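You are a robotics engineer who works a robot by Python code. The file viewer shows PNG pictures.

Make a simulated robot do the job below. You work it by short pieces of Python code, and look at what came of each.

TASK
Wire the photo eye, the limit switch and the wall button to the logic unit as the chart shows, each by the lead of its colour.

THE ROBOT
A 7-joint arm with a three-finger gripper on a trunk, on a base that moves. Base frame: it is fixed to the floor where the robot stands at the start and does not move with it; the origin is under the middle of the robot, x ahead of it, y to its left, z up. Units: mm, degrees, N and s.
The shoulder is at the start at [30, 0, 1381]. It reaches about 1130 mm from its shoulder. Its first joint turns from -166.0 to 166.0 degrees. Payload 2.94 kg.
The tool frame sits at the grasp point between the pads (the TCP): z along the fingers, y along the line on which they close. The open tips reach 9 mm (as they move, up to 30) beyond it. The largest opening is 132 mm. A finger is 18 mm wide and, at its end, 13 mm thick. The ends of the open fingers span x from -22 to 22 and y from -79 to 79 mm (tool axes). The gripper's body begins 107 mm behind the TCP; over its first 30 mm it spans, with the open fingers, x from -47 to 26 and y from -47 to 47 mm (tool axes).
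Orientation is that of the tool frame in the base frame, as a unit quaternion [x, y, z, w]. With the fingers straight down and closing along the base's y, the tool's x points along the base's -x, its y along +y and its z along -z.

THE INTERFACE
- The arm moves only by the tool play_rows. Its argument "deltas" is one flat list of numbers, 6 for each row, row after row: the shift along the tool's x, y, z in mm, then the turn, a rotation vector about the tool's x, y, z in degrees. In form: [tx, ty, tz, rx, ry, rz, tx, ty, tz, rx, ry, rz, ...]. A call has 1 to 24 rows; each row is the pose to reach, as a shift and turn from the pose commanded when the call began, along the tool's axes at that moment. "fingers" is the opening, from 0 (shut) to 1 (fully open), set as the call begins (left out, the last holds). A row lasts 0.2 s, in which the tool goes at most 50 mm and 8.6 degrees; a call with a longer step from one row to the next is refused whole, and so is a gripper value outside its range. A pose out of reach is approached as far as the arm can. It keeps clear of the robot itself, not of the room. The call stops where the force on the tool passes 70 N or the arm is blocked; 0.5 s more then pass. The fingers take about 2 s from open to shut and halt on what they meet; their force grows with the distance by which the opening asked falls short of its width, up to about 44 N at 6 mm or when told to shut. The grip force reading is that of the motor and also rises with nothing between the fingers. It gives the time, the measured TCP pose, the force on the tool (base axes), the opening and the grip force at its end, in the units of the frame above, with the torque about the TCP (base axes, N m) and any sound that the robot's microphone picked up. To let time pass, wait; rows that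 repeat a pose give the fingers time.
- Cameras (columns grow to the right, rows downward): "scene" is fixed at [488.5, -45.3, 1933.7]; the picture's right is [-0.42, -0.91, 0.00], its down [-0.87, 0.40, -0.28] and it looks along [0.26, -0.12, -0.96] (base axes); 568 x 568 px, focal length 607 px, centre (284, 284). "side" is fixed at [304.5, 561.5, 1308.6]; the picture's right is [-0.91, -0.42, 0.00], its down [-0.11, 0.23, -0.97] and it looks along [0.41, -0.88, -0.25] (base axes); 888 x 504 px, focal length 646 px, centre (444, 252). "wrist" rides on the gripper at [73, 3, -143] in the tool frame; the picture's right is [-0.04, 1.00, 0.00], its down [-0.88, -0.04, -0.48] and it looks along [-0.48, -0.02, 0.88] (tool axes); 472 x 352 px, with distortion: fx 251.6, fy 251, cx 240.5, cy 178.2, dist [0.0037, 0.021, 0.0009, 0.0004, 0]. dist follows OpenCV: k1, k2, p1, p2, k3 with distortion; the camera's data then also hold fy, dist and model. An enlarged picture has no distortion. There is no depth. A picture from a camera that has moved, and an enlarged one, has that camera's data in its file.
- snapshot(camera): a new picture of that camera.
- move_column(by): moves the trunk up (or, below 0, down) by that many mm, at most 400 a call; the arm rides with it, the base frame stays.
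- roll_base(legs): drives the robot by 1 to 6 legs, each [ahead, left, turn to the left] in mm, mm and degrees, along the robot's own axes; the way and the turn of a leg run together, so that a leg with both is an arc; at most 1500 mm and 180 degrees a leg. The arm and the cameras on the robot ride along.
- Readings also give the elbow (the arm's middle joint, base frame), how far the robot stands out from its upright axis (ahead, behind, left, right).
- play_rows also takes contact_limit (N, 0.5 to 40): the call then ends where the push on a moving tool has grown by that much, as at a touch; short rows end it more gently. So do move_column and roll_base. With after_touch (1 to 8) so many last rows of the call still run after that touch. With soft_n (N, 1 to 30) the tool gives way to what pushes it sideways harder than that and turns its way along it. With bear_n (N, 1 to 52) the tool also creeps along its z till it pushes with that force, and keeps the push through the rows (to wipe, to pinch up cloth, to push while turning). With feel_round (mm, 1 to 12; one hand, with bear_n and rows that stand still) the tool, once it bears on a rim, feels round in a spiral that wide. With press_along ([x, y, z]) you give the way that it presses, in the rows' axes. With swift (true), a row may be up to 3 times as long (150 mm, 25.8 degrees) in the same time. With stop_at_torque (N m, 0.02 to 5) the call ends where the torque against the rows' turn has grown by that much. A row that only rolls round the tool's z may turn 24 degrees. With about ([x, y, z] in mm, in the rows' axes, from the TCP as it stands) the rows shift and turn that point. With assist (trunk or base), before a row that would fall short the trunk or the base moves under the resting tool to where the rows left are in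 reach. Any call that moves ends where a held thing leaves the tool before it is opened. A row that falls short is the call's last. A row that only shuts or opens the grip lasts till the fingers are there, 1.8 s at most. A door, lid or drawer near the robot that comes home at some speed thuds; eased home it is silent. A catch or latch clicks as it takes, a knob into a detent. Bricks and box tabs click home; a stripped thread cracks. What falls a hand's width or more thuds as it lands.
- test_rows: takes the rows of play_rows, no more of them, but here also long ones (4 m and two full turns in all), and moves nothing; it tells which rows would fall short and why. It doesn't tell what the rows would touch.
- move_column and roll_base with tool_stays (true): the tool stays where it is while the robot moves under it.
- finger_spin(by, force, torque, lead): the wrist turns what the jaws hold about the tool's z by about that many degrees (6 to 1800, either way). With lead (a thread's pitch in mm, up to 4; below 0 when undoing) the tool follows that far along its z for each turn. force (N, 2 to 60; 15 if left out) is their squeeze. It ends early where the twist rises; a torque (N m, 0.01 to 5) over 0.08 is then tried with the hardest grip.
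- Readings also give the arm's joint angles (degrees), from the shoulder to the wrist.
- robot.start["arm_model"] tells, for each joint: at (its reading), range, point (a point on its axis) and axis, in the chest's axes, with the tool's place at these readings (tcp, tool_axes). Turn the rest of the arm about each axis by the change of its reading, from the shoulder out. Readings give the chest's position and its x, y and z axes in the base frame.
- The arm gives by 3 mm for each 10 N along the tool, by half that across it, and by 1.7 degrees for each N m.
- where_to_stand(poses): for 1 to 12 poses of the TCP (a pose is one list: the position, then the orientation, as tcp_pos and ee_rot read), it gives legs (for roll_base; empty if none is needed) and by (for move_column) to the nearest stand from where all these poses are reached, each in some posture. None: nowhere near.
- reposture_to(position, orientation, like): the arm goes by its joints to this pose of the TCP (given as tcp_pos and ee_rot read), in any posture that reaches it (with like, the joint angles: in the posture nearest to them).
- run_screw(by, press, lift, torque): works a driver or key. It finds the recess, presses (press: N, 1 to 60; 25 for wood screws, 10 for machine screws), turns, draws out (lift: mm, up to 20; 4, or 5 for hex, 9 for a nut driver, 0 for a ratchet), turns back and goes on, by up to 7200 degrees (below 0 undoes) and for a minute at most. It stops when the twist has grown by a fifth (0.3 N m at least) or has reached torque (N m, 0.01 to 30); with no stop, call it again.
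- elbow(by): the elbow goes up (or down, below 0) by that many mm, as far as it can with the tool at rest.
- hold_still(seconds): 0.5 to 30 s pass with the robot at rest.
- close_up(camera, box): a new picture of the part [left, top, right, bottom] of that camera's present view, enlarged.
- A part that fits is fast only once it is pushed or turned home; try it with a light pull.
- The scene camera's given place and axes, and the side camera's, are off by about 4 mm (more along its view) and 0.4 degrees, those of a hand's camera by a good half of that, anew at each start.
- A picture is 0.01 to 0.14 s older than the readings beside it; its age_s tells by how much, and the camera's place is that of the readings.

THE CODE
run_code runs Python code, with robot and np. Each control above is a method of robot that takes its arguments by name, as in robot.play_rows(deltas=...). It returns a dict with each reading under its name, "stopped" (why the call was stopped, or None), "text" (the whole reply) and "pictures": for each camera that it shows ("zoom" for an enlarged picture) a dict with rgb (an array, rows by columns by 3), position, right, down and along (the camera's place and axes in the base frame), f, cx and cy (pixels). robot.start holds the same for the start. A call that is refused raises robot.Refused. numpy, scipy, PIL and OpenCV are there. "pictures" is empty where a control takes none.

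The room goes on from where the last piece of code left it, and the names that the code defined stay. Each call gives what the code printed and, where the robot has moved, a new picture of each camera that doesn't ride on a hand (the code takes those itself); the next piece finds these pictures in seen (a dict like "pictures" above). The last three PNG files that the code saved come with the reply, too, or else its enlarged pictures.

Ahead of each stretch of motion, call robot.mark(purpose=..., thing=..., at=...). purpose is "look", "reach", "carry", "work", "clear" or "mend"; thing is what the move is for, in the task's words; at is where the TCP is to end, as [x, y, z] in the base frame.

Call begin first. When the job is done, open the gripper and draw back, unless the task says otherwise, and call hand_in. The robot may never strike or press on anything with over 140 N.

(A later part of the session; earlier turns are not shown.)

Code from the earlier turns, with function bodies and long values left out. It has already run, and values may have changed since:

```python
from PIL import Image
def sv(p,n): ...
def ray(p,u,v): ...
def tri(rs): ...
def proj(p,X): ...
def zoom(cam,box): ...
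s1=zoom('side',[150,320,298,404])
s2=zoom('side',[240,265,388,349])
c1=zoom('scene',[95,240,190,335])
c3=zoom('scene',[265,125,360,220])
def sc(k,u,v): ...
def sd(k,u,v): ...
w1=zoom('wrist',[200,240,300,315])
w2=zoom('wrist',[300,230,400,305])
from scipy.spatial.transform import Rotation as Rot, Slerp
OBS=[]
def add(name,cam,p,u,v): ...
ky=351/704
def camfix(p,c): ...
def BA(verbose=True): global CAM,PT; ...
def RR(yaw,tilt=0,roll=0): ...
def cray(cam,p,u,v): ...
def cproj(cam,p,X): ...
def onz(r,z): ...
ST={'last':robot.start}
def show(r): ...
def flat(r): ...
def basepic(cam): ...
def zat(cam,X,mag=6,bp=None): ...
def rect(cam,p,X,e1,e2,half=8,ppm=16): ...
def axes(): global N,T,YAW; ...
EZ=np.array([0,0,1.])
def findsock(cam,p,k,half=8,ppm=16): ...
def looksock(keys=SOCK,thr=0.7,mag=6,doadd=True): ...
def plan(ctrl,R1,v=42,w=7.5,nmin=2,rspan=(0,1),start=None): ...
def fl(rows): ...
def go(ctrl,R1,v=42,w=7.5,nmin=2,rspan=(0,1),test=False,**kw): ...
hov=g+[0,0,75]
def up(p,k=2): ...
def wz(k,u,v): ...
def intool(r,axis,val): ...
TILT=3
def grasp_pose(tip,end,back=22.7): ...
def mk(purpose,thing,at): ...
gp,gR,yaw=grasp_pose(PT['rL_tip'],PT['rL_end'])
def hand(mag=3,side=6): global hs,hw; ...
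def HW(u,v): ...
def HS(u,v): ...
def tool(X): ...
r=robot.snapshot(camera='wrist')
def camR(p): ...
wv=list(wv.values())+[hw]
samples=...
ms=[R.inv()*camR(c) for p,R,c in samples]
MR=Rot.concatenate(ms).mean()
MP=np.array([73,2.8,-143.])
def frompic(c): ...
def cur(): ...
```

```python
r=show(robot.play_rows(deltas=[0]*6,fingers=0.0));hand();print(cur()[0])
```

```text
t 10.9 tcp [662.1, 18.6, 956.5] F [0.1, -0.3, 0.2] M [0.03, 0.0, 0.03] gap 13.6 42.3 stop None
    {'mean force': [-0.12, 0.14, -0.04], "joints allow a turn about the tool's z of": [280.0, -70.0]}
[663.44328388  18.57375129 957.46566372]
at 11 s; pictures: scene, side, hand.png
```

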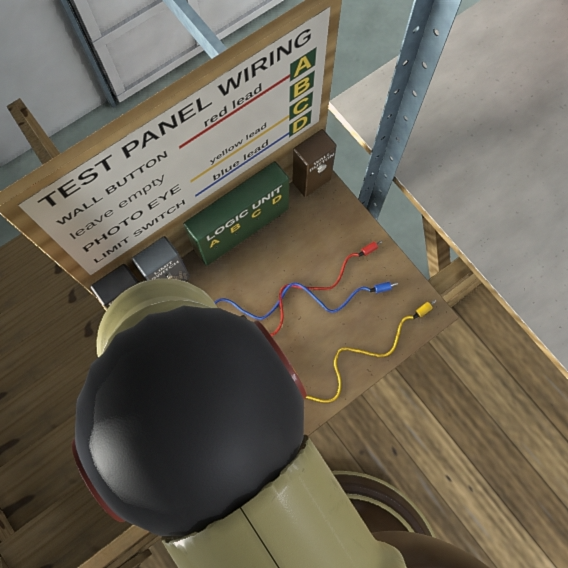

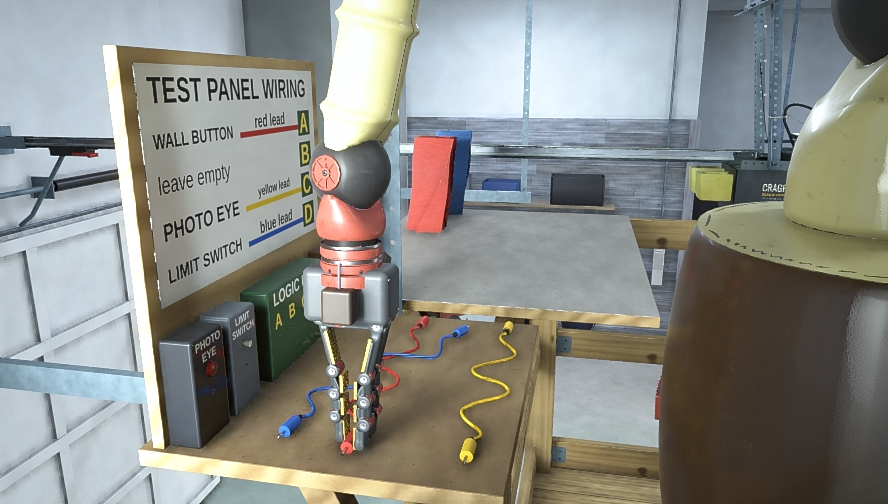

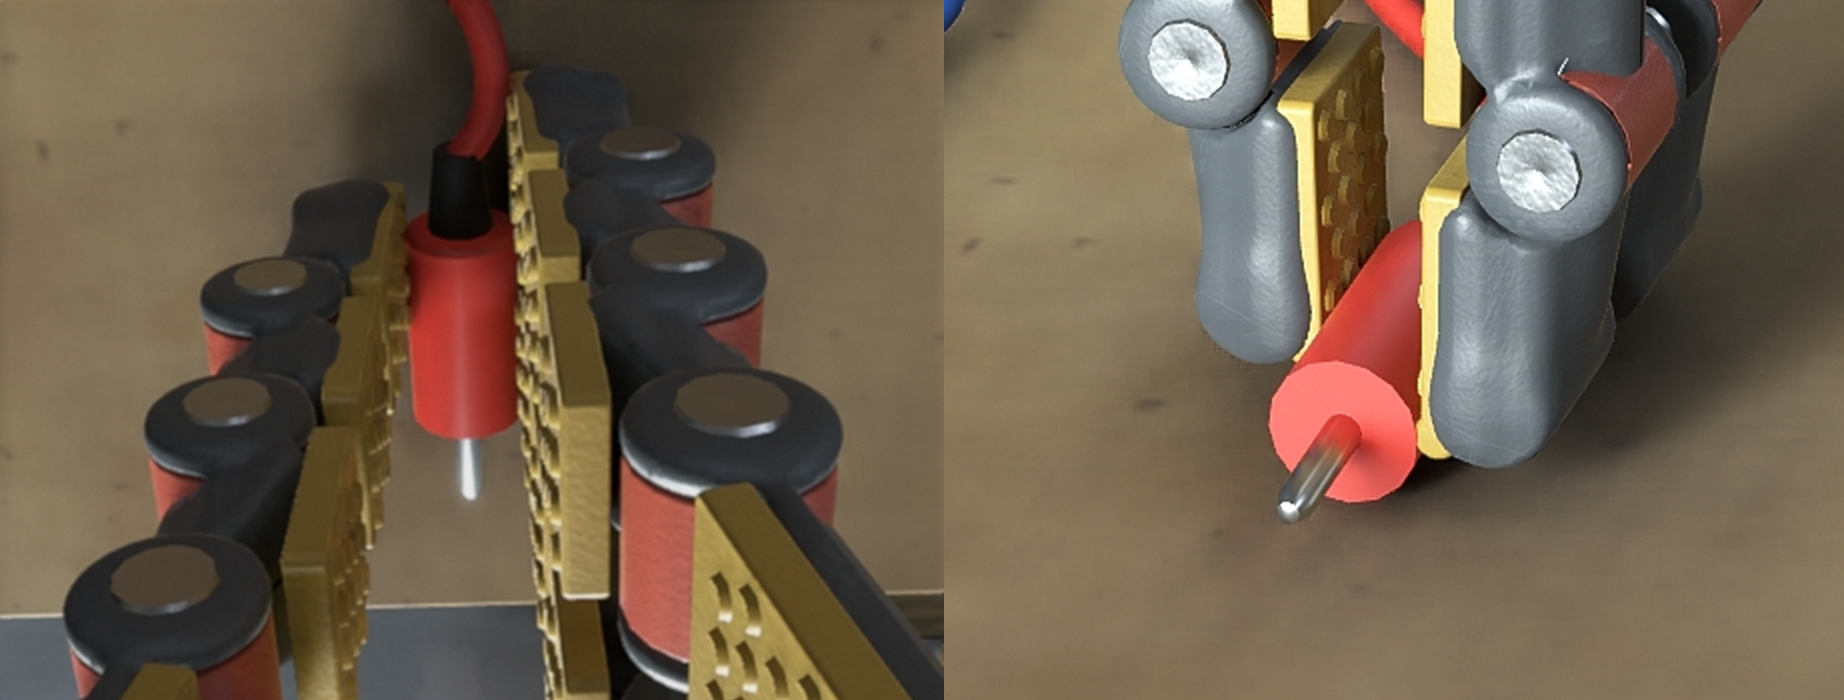

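```python
tip,e1=tri([HW(471,498),HS(1287,513)]);face,e2=tri([HW(467,417),HS(1343,431)])
print(tip,face,e1,e2,tool(tip),tool(face))
print('single bulb',intool(HW(395,191),0,8.5),'rear',intool(HW(520,79),0,21.5),'front',intool(HS(1437,440),0,-21.5))
print(intool(HW(456,149),2,21.5))
```

```text
[656.59027265  55.04927005 935.26384709] [659.29679162  42.1496833  935.51576855] [0.15030465424738476, 0.15030465424701428] [0.2921094450716763, 0.2921094450716442] [-35.84117198  -1.09789509  24.17752904] [-22.69450544  -0.94014308  23.21403498]
single bulb [ 8.5        -8.51762315 23.55275837] rear [21.5         6.76275814 24.08754621] front [-21.5          7.76036466  23.64098691]
[14.22943117 -0.92955917 21.5       ]
at 11 s; pictures: none, as the robot has not moved
```

```python
TIP=tool(tip)
def front(k,d,R,tp=None): return PT[k]-d*N-R.apply(TIP if tp is None else tp)
R1=RR(YAW,TILT);p1=front('A',8,R1);p0=cur()[0]
mk('carry','red lead, left plug to logic unit A',p1)
go([p0+[0,0,70],p1-60*N+[0,0,15],p1],R1,v=25,w=7,rspan=(0.08,0.92))
hand();bp=looksock(['A','LS','C','D'],doadd=False)
```

```text
t 14.8 tcp [801.7, -96.5, 1004.3] F [0.6, 0.1, -0.7] M [-0.01, 0.04, -0.02] gap 13.6 44.0 stop None
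    {"joints allow a turn about the tool's z of": [180.0, -150.0]}
   rows 17 err [ 0.37 -0.35  0.64] [ 0.07  0.37 -0.08] q [2.3, 40.4, 22.3, 88.0, 1.4, 26.4, -16.2]
A 0.94 (np.float64(0.34), np.float64(1.16))
LS 0.92 (np.float64(-0.41), np.float64(1.16))
C 0.96 (np.float64(0.97), np.float64(1.28))
D 0.97 (np.float64(1.28), np.float64(1.34))
at 15 s; pictures: scene, side, hand.png, socks.png
```

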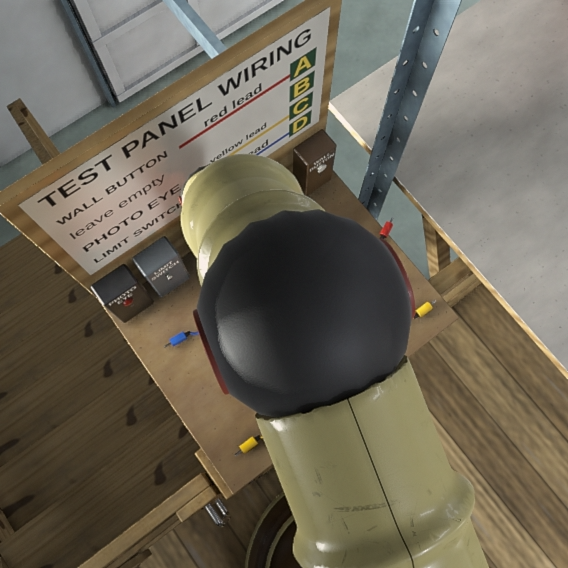

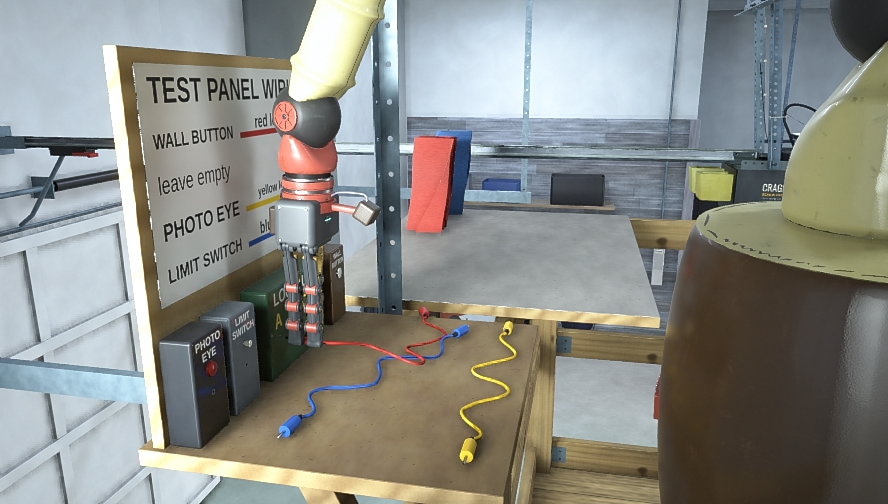

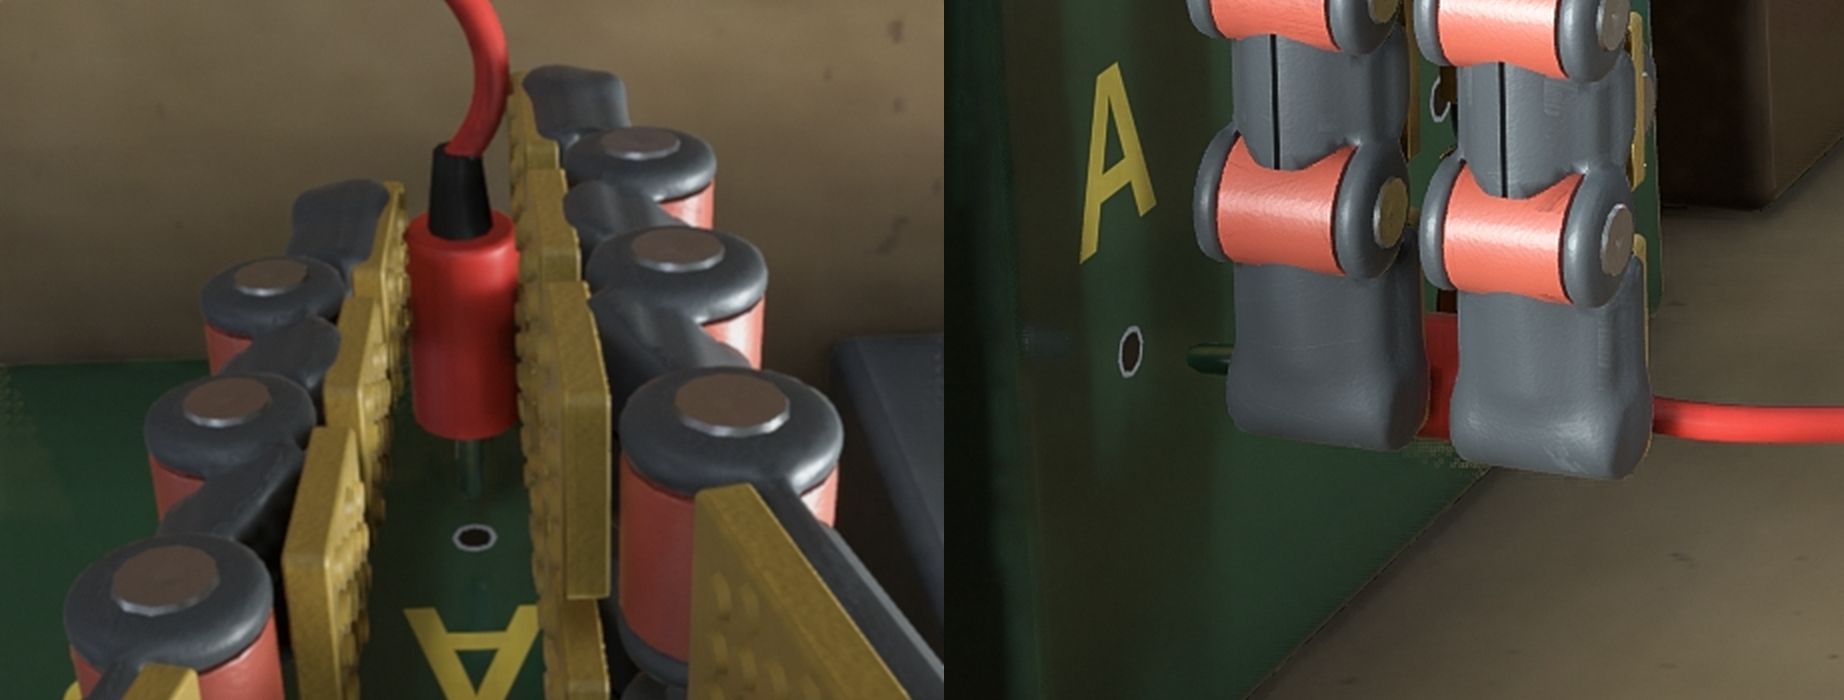

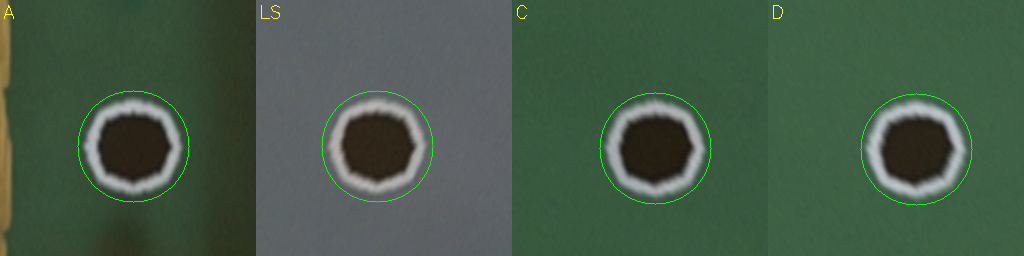

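```python
bp=looksock(['A','LS','C','D']);BA();axes()
tipn,e=tri([HW(471,499),HS(1187,356)]);print('tip',tipn,e,tool(tipn),'rel (N,T,Z)',(tipn-PT['A'])@np.array([N,T,EZ]).T)
sk,e=tri([HW(474.5,537.5),HS(1130.5,352)]);print(sk,e,(tipn-sk)@np.array([N,T,EZ]).T)
za=zoom('scene',[335,180,435,280]);zb=zoom('side',[310,280,530,405])
Image.fromarray(up(bp)).save('w.png');sv(za,'a.png');Image.fromarray(up(zb)).save('b.png')
```

```text
A 0.94 (np.float64(0.34), np.float64(1.16))
LS 0.92 (np.float64(-0.41), np.float64(1.16))
C 0.96 (np.float64(0.97), np.float64(1.28))
D 0.97 (np.float64(1.28), np.float64(1.34))
cost 14.0 n 75 worst [('rL_end', 'scene', array([ 1.1, -0.2])), ('bL_face', 'wrist', array([ 0.5, -1.1])), ('rL_face', 'scene', array([-1. ,  0.2]))]
scene [ 1.7  -0.41 10.89  0.04  0.    0.01]
side [-1.81 -2.95  2.49  0.22  0.23  0.06]
wrist [ 1.94  0.02 -0.91 -0.01 -0.05 -0.25]
[[ 0.03 -0.04 -0.06  0.01  0.02 -0.02]
 [-0.02  0.02  0.01 -0.01 -0.01 -0.  ]
 [-0.02 -0.16  0.01  0.02 -0.01  0.01]
 [ 0.04  0.14  0.02 -0.02  0.    0.  ]
 [ 0.01  0.05  0.01 -0.01 -0.   -0.01]]
bL_tip [739.   55.6 935.6]
bL_face [740.5  42.  935.7]
rL_tip [655.8  55.2 935.6]
rL_face [658.6  42.1 935.8]
yL_tip [532.8  17.5 935.6]
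yL_face [535.6   4.2 935.7]
rR_end [ 747.7 -307.7  935.6]
bR_end [ 684.5 -296.6  935.5]
yR_end [ 611.9 -341.3  935.7]
bR_tip [ 675.5 -345.3  935.7]
yR_tip [ 622.5 -389.8  935.6]
rR_tip [ 754.1 -357.2  935.6]
bL_end [744.7   6.5 935.6]
PE [810.4  72.1 983.2]
LS [826.3  -0.1 983.2]
A [845.7 -87.8 983.2]
B [ 854.8 -128.8  983.2]
C [ 863.8 -169.7  983.2]
D [ 872.8 -210.7  983.2]
WB [ 892.6 -300.3  983.2]
rL_end [666.5   6.5 935.5]
yL_end [543.5 -31.1 935.6]
tip [839.38254273 -89.46732435 983.21785793] [0.045572558076444884, 0.04557255807631991] [-36.3080041   -0.68011122  24.37085794] rel (N,T,Z) [-6.56168806 -0.2745437  -0.03191679]
[845.80072695 -87.81237964 983.16627278] [0.05700856045762688, 0.057008560457720674] [-6.62403452 -0.23258839  0.05158515]
at 15 s; pictures: w.png, a.png, b.png
```

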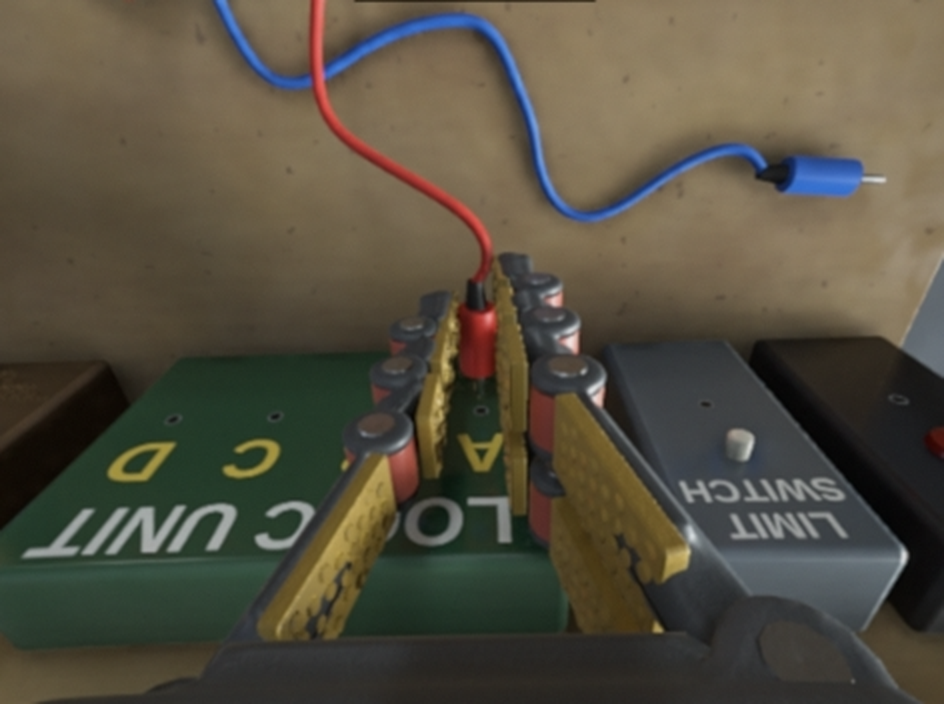

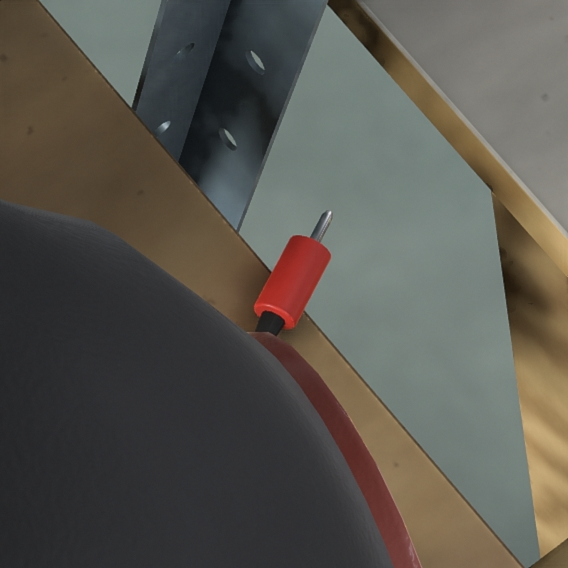

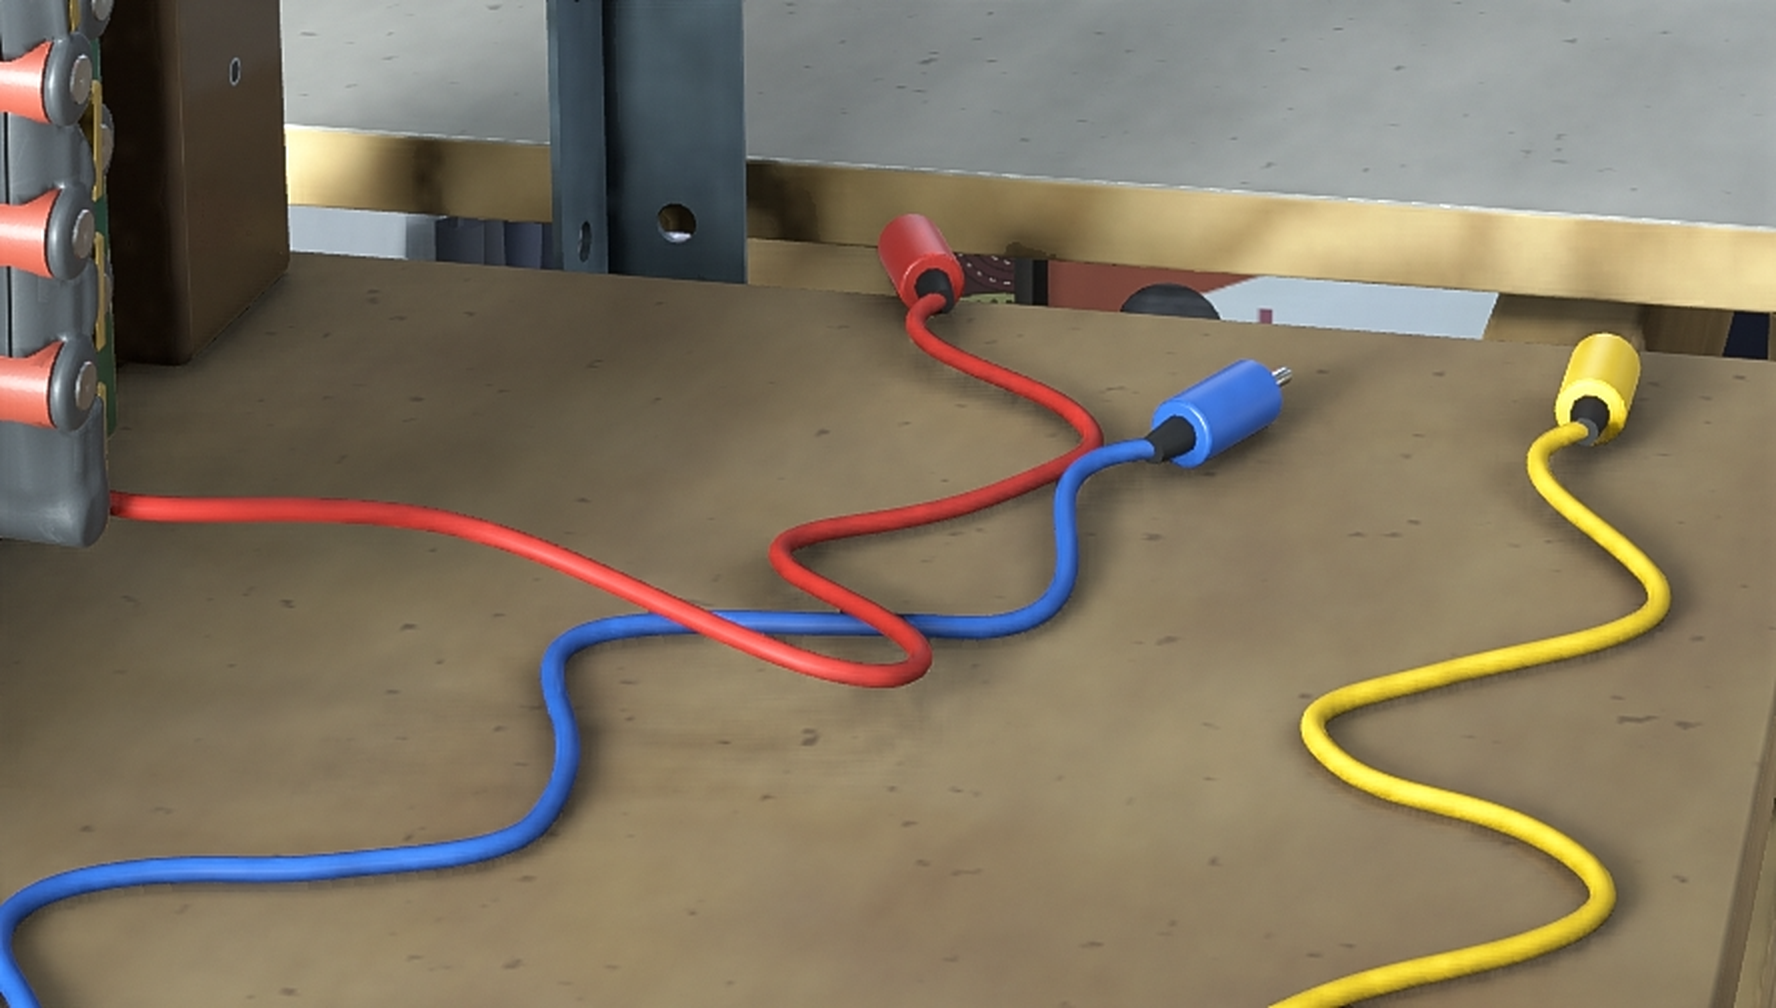

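```python
TIP=tool(tipn)
def rel(k): p,R=cur();return ((p+R.apply(TIP)-PT[k])@np.array([N,T,EZ]).T).round(2)
def shift(vs,**kw):
    p,R=cur();rows=[[*R.inv().apply(v),0,0,0] for v in vs]
    r=show(robot.play_rows(deltas=fl(rows),**kw));return r
def insert(k,depth=16.0,lim=15,step=2.5):
    e=rel(k);d=depth-e[0];n=int(np.ceil(d/step));lat=-e[1]*T-e[2]*EZ
    r=shift([N*d*(i+1)/n+lat*min(1,(i+1)/1.5) for i in range(n)],contact_limit=lim);print('   rel',rel(k));return r
mk('work','red lead, left plug into logic unit A',cur()[0]+20.4*N)
r=insert('A');print(r['text']);hand()
```

```text
t 17.3 tcp [819.0, -93.0, 1004.1] F [-10.6, -4.0, 3.9] M [-0.08, 0.07, -0.06] gap 14.0 44.2 stop None
    {"joints allow a turn about the tool's z of": [180.0, -150.0]}
   rel [10.21  0.81 -1.02]
time: 17.3
tcp_pos: [819.0, -93.0, 1004.1]
ee_rot: [-0.109, 0.994, 0.002, 0.021]
ft_force: [-10.6, -4.0, 3.9]
moment: [-0.08, 0.07, -0.06]
finger_gap: 14.0
finger_force: 44.2
joint angles: [1.7, 42.9, 21.0, 84.6, 1.2, 29.0, -15.3]
elbow: [553.4, -85.9, 1605.9]
joints allow a turn about the tool's z of: [180.0, -150.0]
trunk travel left (down, up): [-445.0, 95.0]
robot x, y, heading: [148.8, -73.2, 0.0]
stands out: [712.0, 295.0, 273.0, 270.0]
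chest position: [155.8, -75.9, 1380.0]
chest axes: [[1.0, -0.0015, -0.0036], [0.0015, 1.0, 0.0001], [0.0036, -0.0001, 1.0]]
at 17 s; pictures: scene, side, hand.png
```

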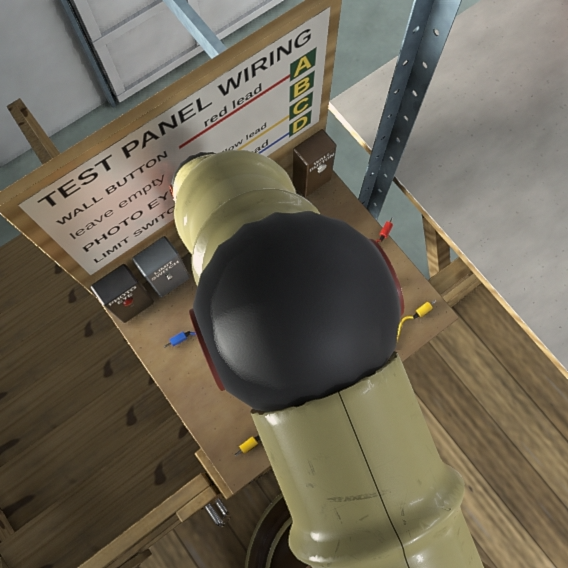

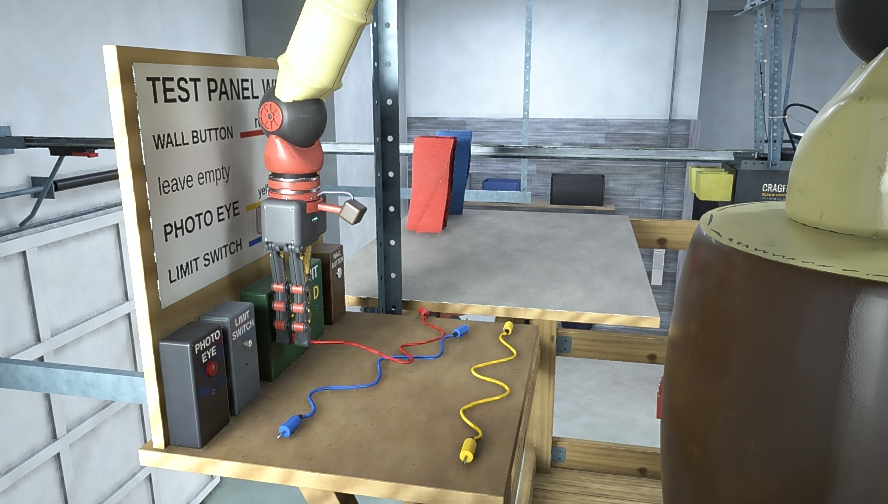

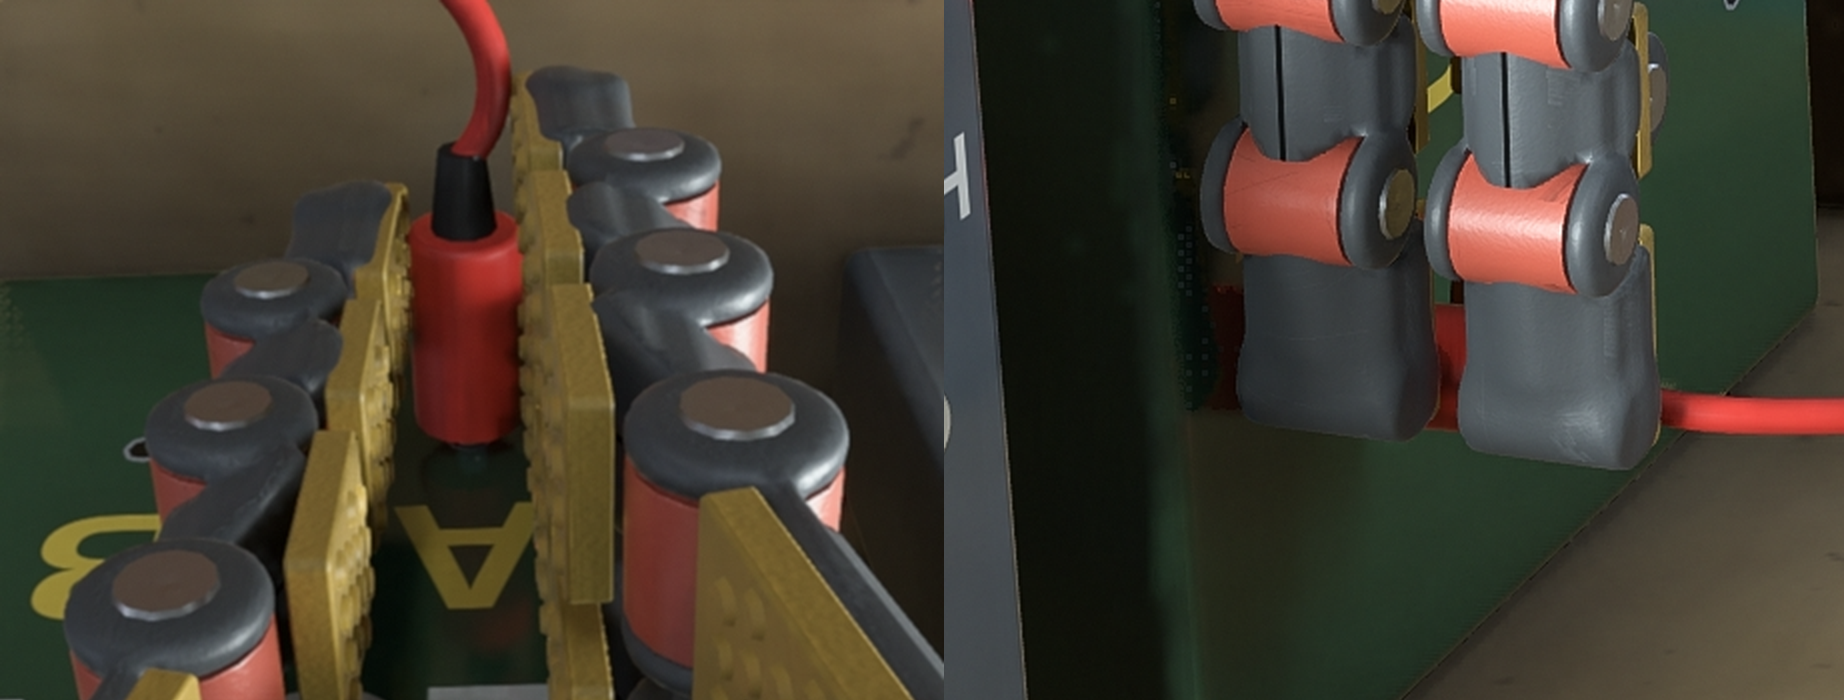

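```python
r=shift([(N*8+EZ*1.5-T*0.5)*(i+1)/4 for i in range(4)],contact_limit=18);print(rel('A'),r.get('sound'));hand()
```

```text
t 18.3 tcp [823.9, -91.5, 1005.0] F [-17.3, -4.2, 4.7] M [-0.07, 0.28, 0.0] gap 14.0 44.0 stop None
    {"joints allow a turn about the tool's z of": [180.0, -150.0], 'heard': 'snap'}
[15.66 -1.5  -0.74] None
at 18 s; pictures: scene, side, hand.png
```

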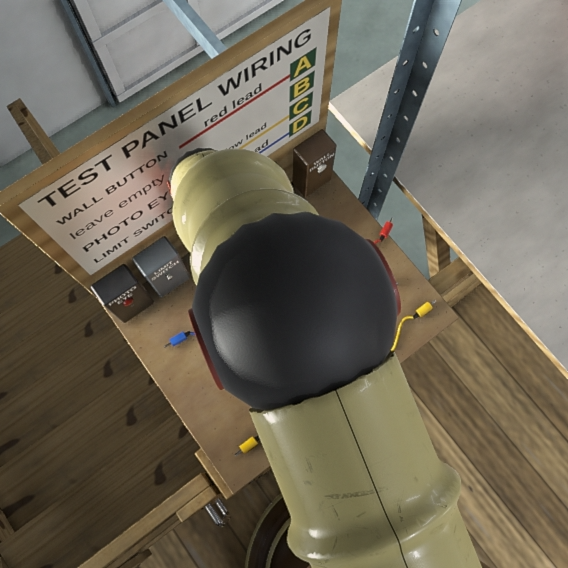

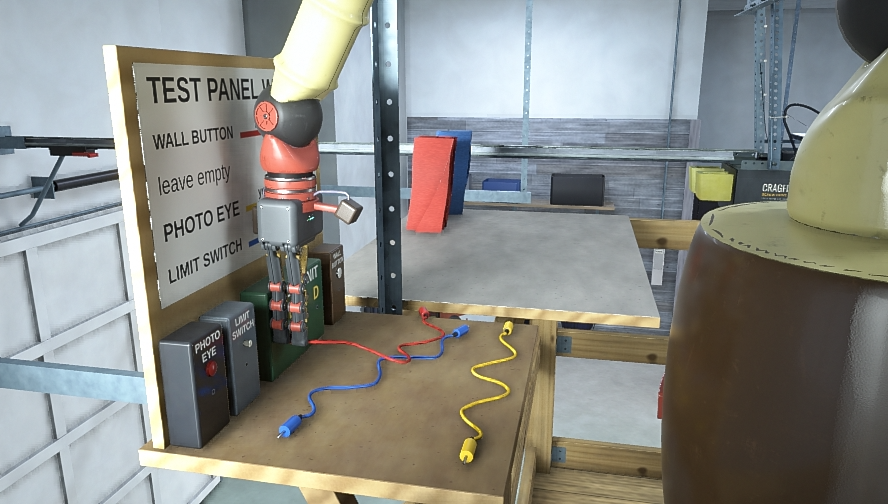

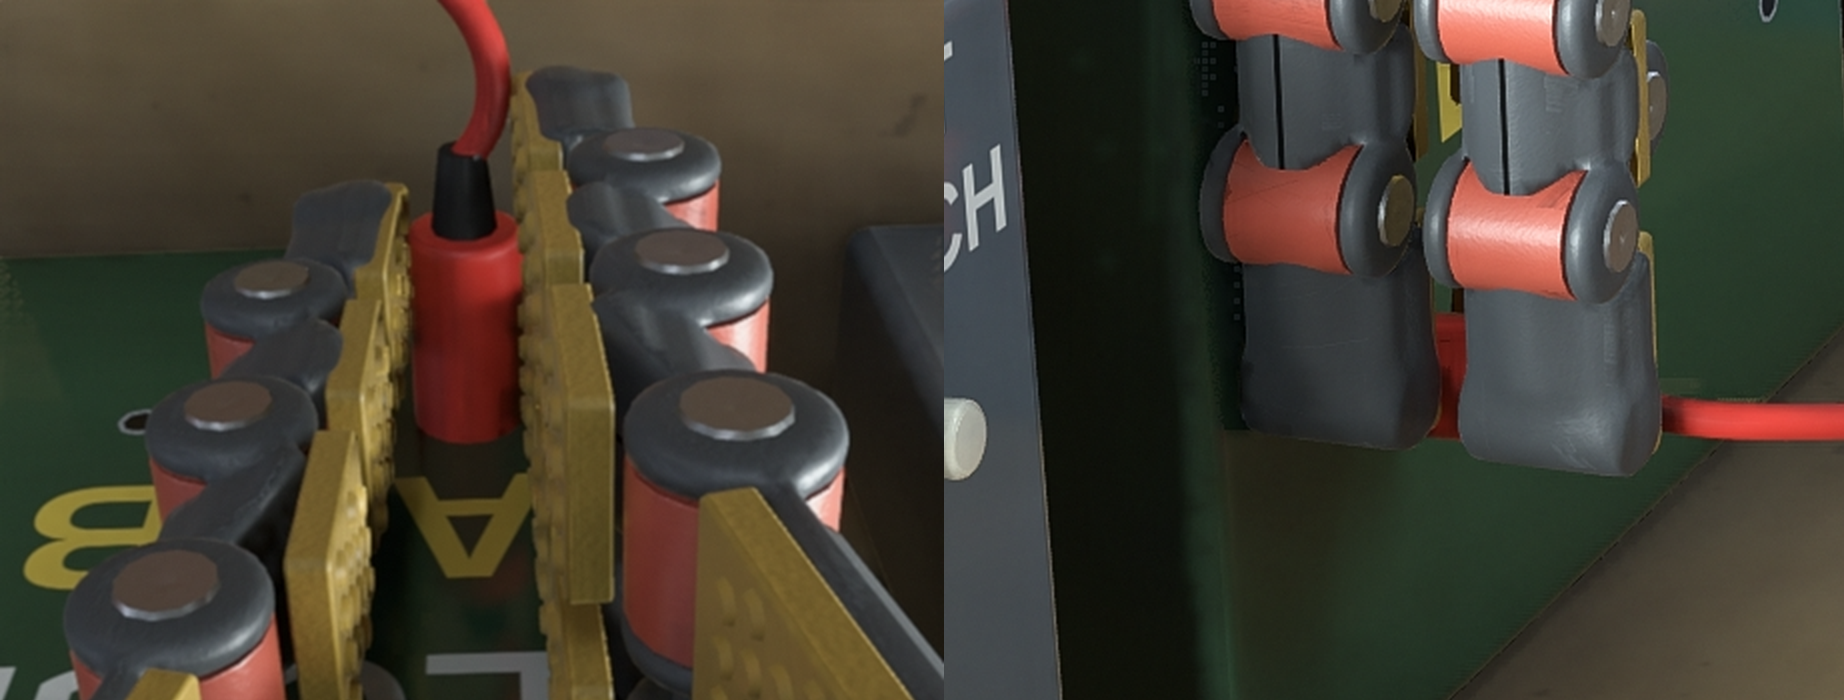

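```python
r=shift([-N*9*f for f in (.35,.7,1,1,1)]);print(rel('A'));hand()
```

```text
t 19.4 tcp [823.6, -91.5, 1004.7] F [-1.3, -1.6, -1.8] M [-0.04, 0.17, 0.03] gap 14.0 44.0 stop None
    {'mean force': [-2.66, -1.16, -0.48], "joints allow a turn about the tool's z of": [180.0, -150.0]}
[14.44 -0.23 -0.98]
at 19 s; pictures: scene, side, hand.png
```

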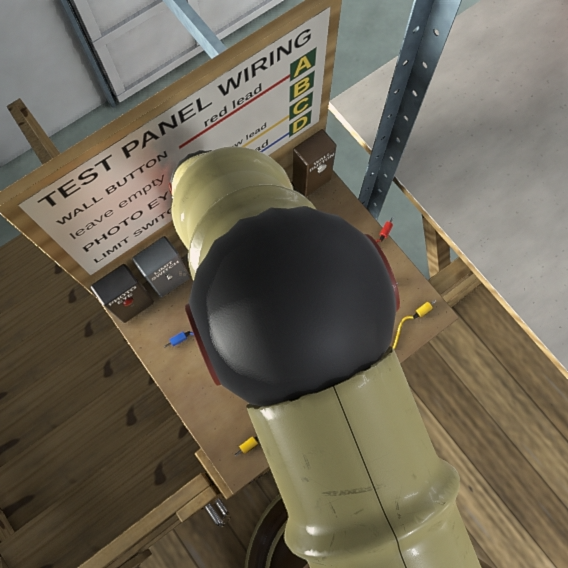

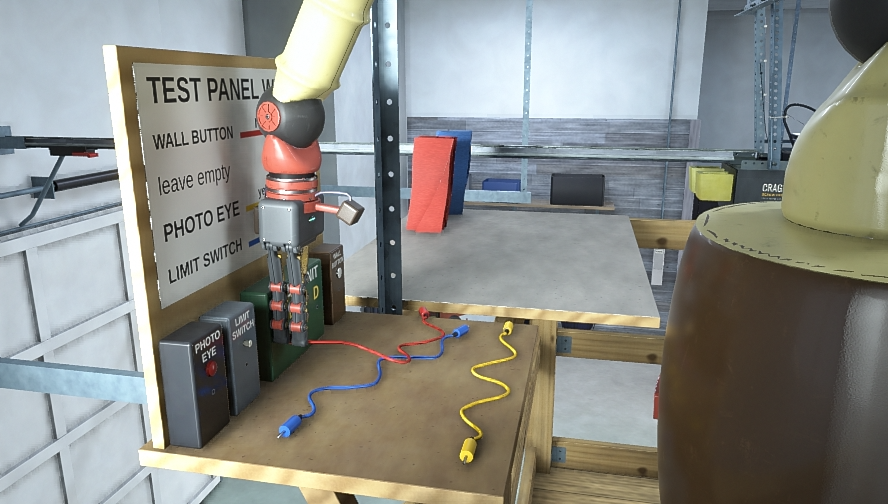

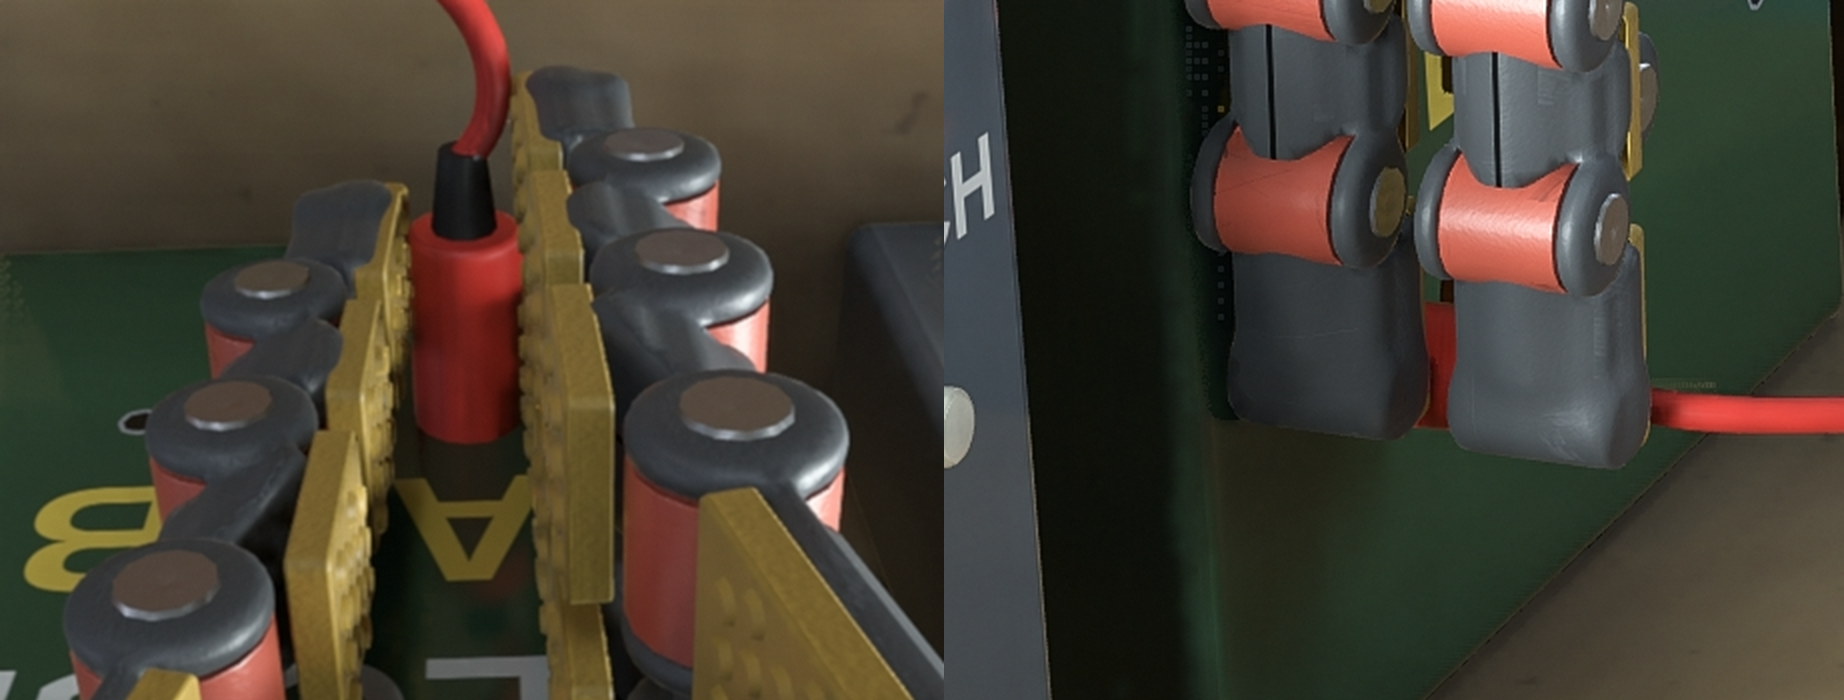

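```python
r=shift([-N*3*f for f in (.6,1,1,1)]);print(rel('A'));hand()
za=zoom('scene',[335,180,435,280]);zb=zoom('side',[350,285,498,369])
Image.fromarray(np.hstack([za['rgb'][:504],zb['rgb']])).save('a.png')
```

```text
t 20.3 tcp [821.7, -91.8, 1005.1] F [5.6, 2.1, -5.7] M [0.0, 0.04, 0.03] gap 14.0 43.2 stop None
    {'mean force': [5.21, 1.37, -4.0], "joints allow a turn about the tool's z of": [180.0, -150.0]}
[15.56 -0.65 -0.25]
at 20 s; pictures: scene, side, hand.png, a.png
```

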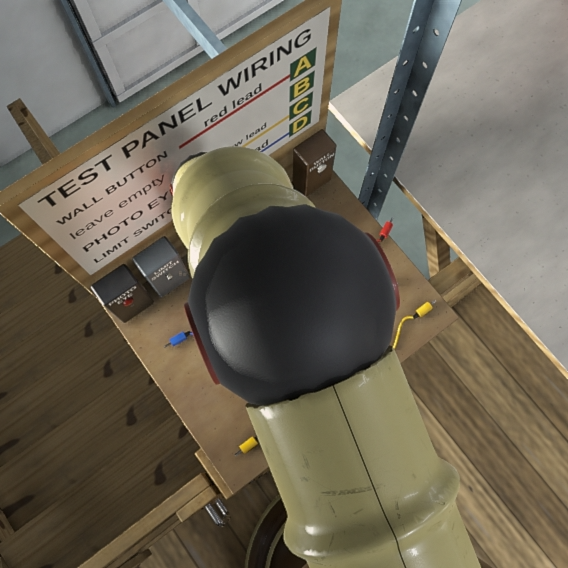

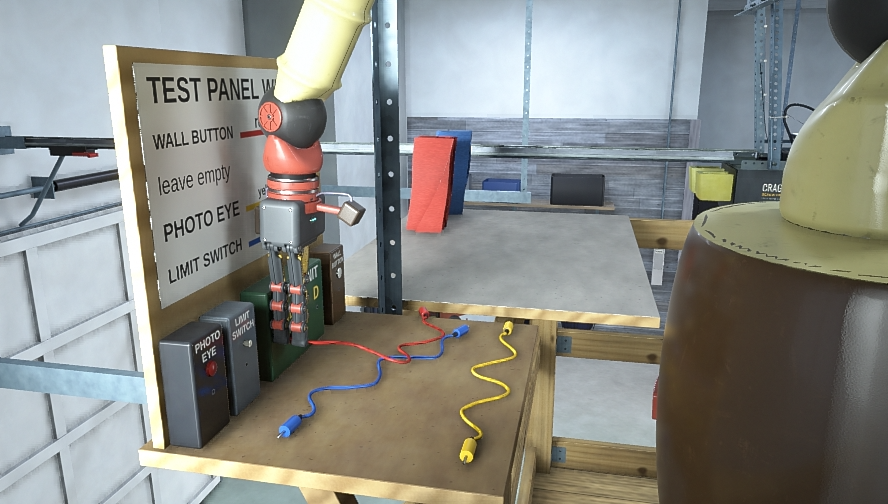

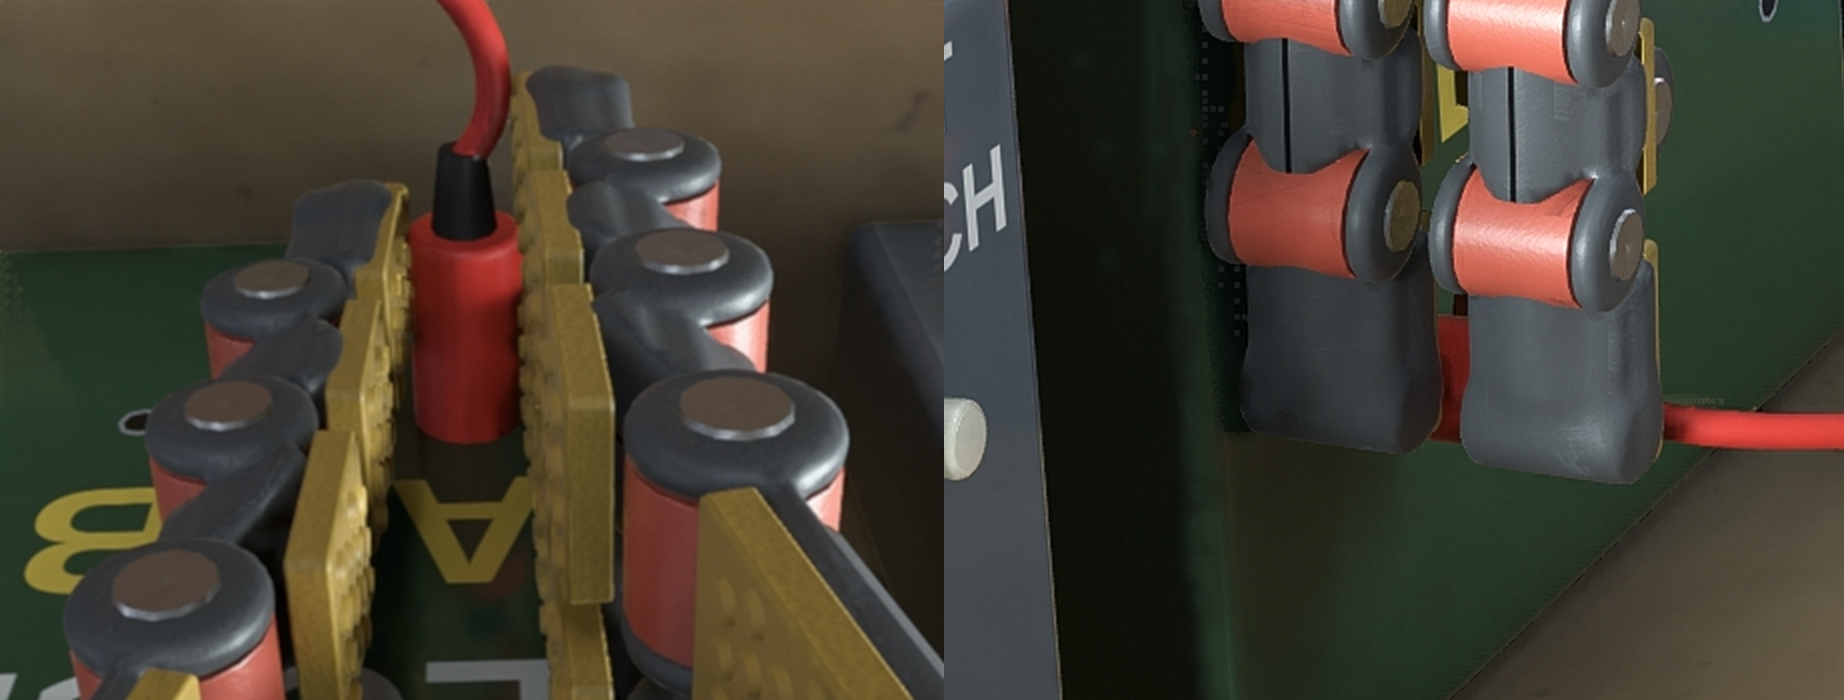

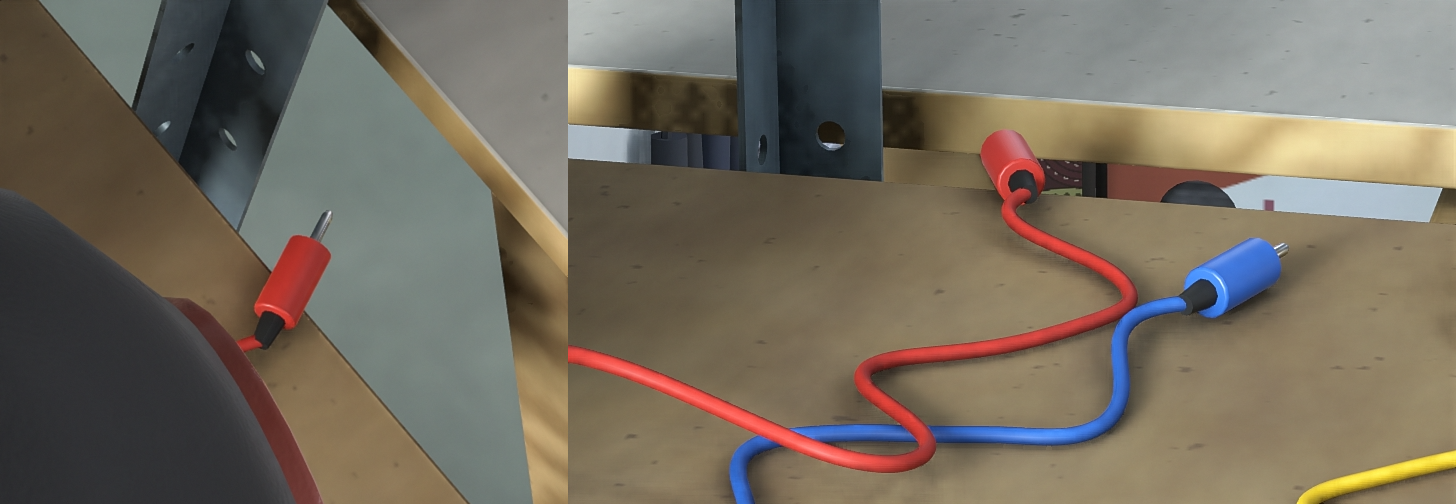

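```python
zt=935.6
tipR=onz(cray('scene',za,331,211),zt);endR=onz(cray('scene',za,264,345),zt);print(tipR,endR,np.linalg.norm(tipR-endR))
print('face/back',tri([cray('scene',za,311,248),cray('side',zb,1003-568,152)]),tri([cray('scene',za,275,315),cray('side',zb,1022-568,181)]))
post=[tri([flat(cray('scene',za,*a)),flat(cray('side',zb,*b))])[0] for a,b in [((133,108),(738-568,165)),((178,161),(779-568,170)),((241,233),(883-568,178))]]
print(post)
gp,gR,yaw=grasp_pose(tipR,endR,23);print(gp,yaw)
def handpts(gap=30):
    B=[((-26,26),(-47,47),(-170,-107)),((-48,-26),(-19,19),(-160,-107)),((-38,38),(-38,38),(-200,-170)),((-24,24),(-gap/2-24,gap/2+24),(-50,26)),((-24,24),(-43,43),(-107,-50)),((26,98),(-22,25),(-175,-130))]
    P=[]
    for bx in B[:2]+B[3:]:
        g=np.meshgrid(*[np.linspace(a,b,max(2,int((b-a)/4))) for a,b in bx]);P.append(np.c_[g[0].ravel(),g[1].ravel(),g[2].ravel()])
    th=np.linspace(0,6.283,40)
    for z in np.arange(-310,-165,10): P.append(np.c_[43*np.cos(th),43*np.sin(th),th*0+z])
    return np.vstack(P)
HP=handpts()
PP=np.vstack([np.linspace(post[0],post[1],12),np.linspace(post[1],post[2],12)])[:,:2]
def clear(p,R):
    W=p+R.apply(HP);return round(float(np.min(np.linalg.norm(W[:,None,:2]-PP[None],axis=2))),1),round(float(39-np.max((W-PT['A'])@N)),1)
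print('clear post, board',clear(gp,gR),clear(gp,RR(yaw,3,-3)))
for ro in (0,15,20,25):
    R1=RR(YAW,TILT,ro);print(ro,clear(front('WB',-14,R1),R1),clear(front('WB',10,R1),R1),clear(front('WB',50,R1),R1))
# buttons above the sockets
def onface(r,d=0): o,dd=r;return o+dd*(((PT['A']-d*N)-o)@N)/(dd@N)
B3=np.array([N,T,EZ]).T
for k,o in {'WB':[('side',s2,598,46),('scene',c3,1478-1136,259),('wrist',w1,184/2,448*ky)],'PE':[('side',s1,380,293),('scene',c1,201,371),('wrist',w2,(1649-944)/2,285*ky)],'LS':[('side',s1,601,141),('scene',c1,447,222),('wrist',w2,(1348-944)/2,326*ky)]}.items():
    X,e=tri([cray(*q) for q in o]);print(k,((X-PT[k])@B3).round(1),np.round(e,1))
print('WB r',(onface(cray('side',s2,598,14),4)-onface(cray('side',s2,595,79),4))[2]/2,'PE r',(onface(cray('side',s1,372,242))-onface(cray('side',s1,362,339)))[2]/2,'LS r',(onface(cray('side',s1,570,119))-onface(cray('side',s1,568,158)))[2]/2)
```

```text
[ 786.96948844 -394.45328432  935.6       ] [ 756.3331    -355.4855872  935.6      ] 49.568838157844084
face/back (array([ 778.92643031, -383.10275617,  935.52431017]), [0.2908338170312154, 0.2908338170310547]) (array([ 763.46137563, -363.01614358,  935.76162853]), [0.14079625014293737, 0.1407962501431239])
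[array([ 857.74249056, -366.8075657 ,    0.        ]), array([ 860.89269447, -395.98702442,    0.        ]), array([ 832.08096803, -408.10356212,    0.        ])]
[ 763.7407432  -364.90767679  956.57122023] -51.82558432783021
clear post, board (34.8, 127.6) (36.6, 131.6)
0 (11.1, 20.2) (11.1, 44.2) (21.8, 84.2)
15 (19.3, 20.2) (19.5, 44.2) (24.2, 84.2)
20 (19.9, 20.2) (20.2, 44.2) (24.8, 84.2)
25 (20.8, 20.2) (21.1, 44.2) (25.7, 84.2)
WB [-2.  -0.2 28.2] [0.2 0.2 0.1]
PE [-2.   0.1 28.1] [0.7 0.6 0.4]
LS [-6.4  0.  28. ] [0.4 0.2 0.1]
WB r 8.667888843360856 PE r 8.23053679573718 LS r 3.7879694962219332
at 20 s; pictures: none, as the robot has not moved
```

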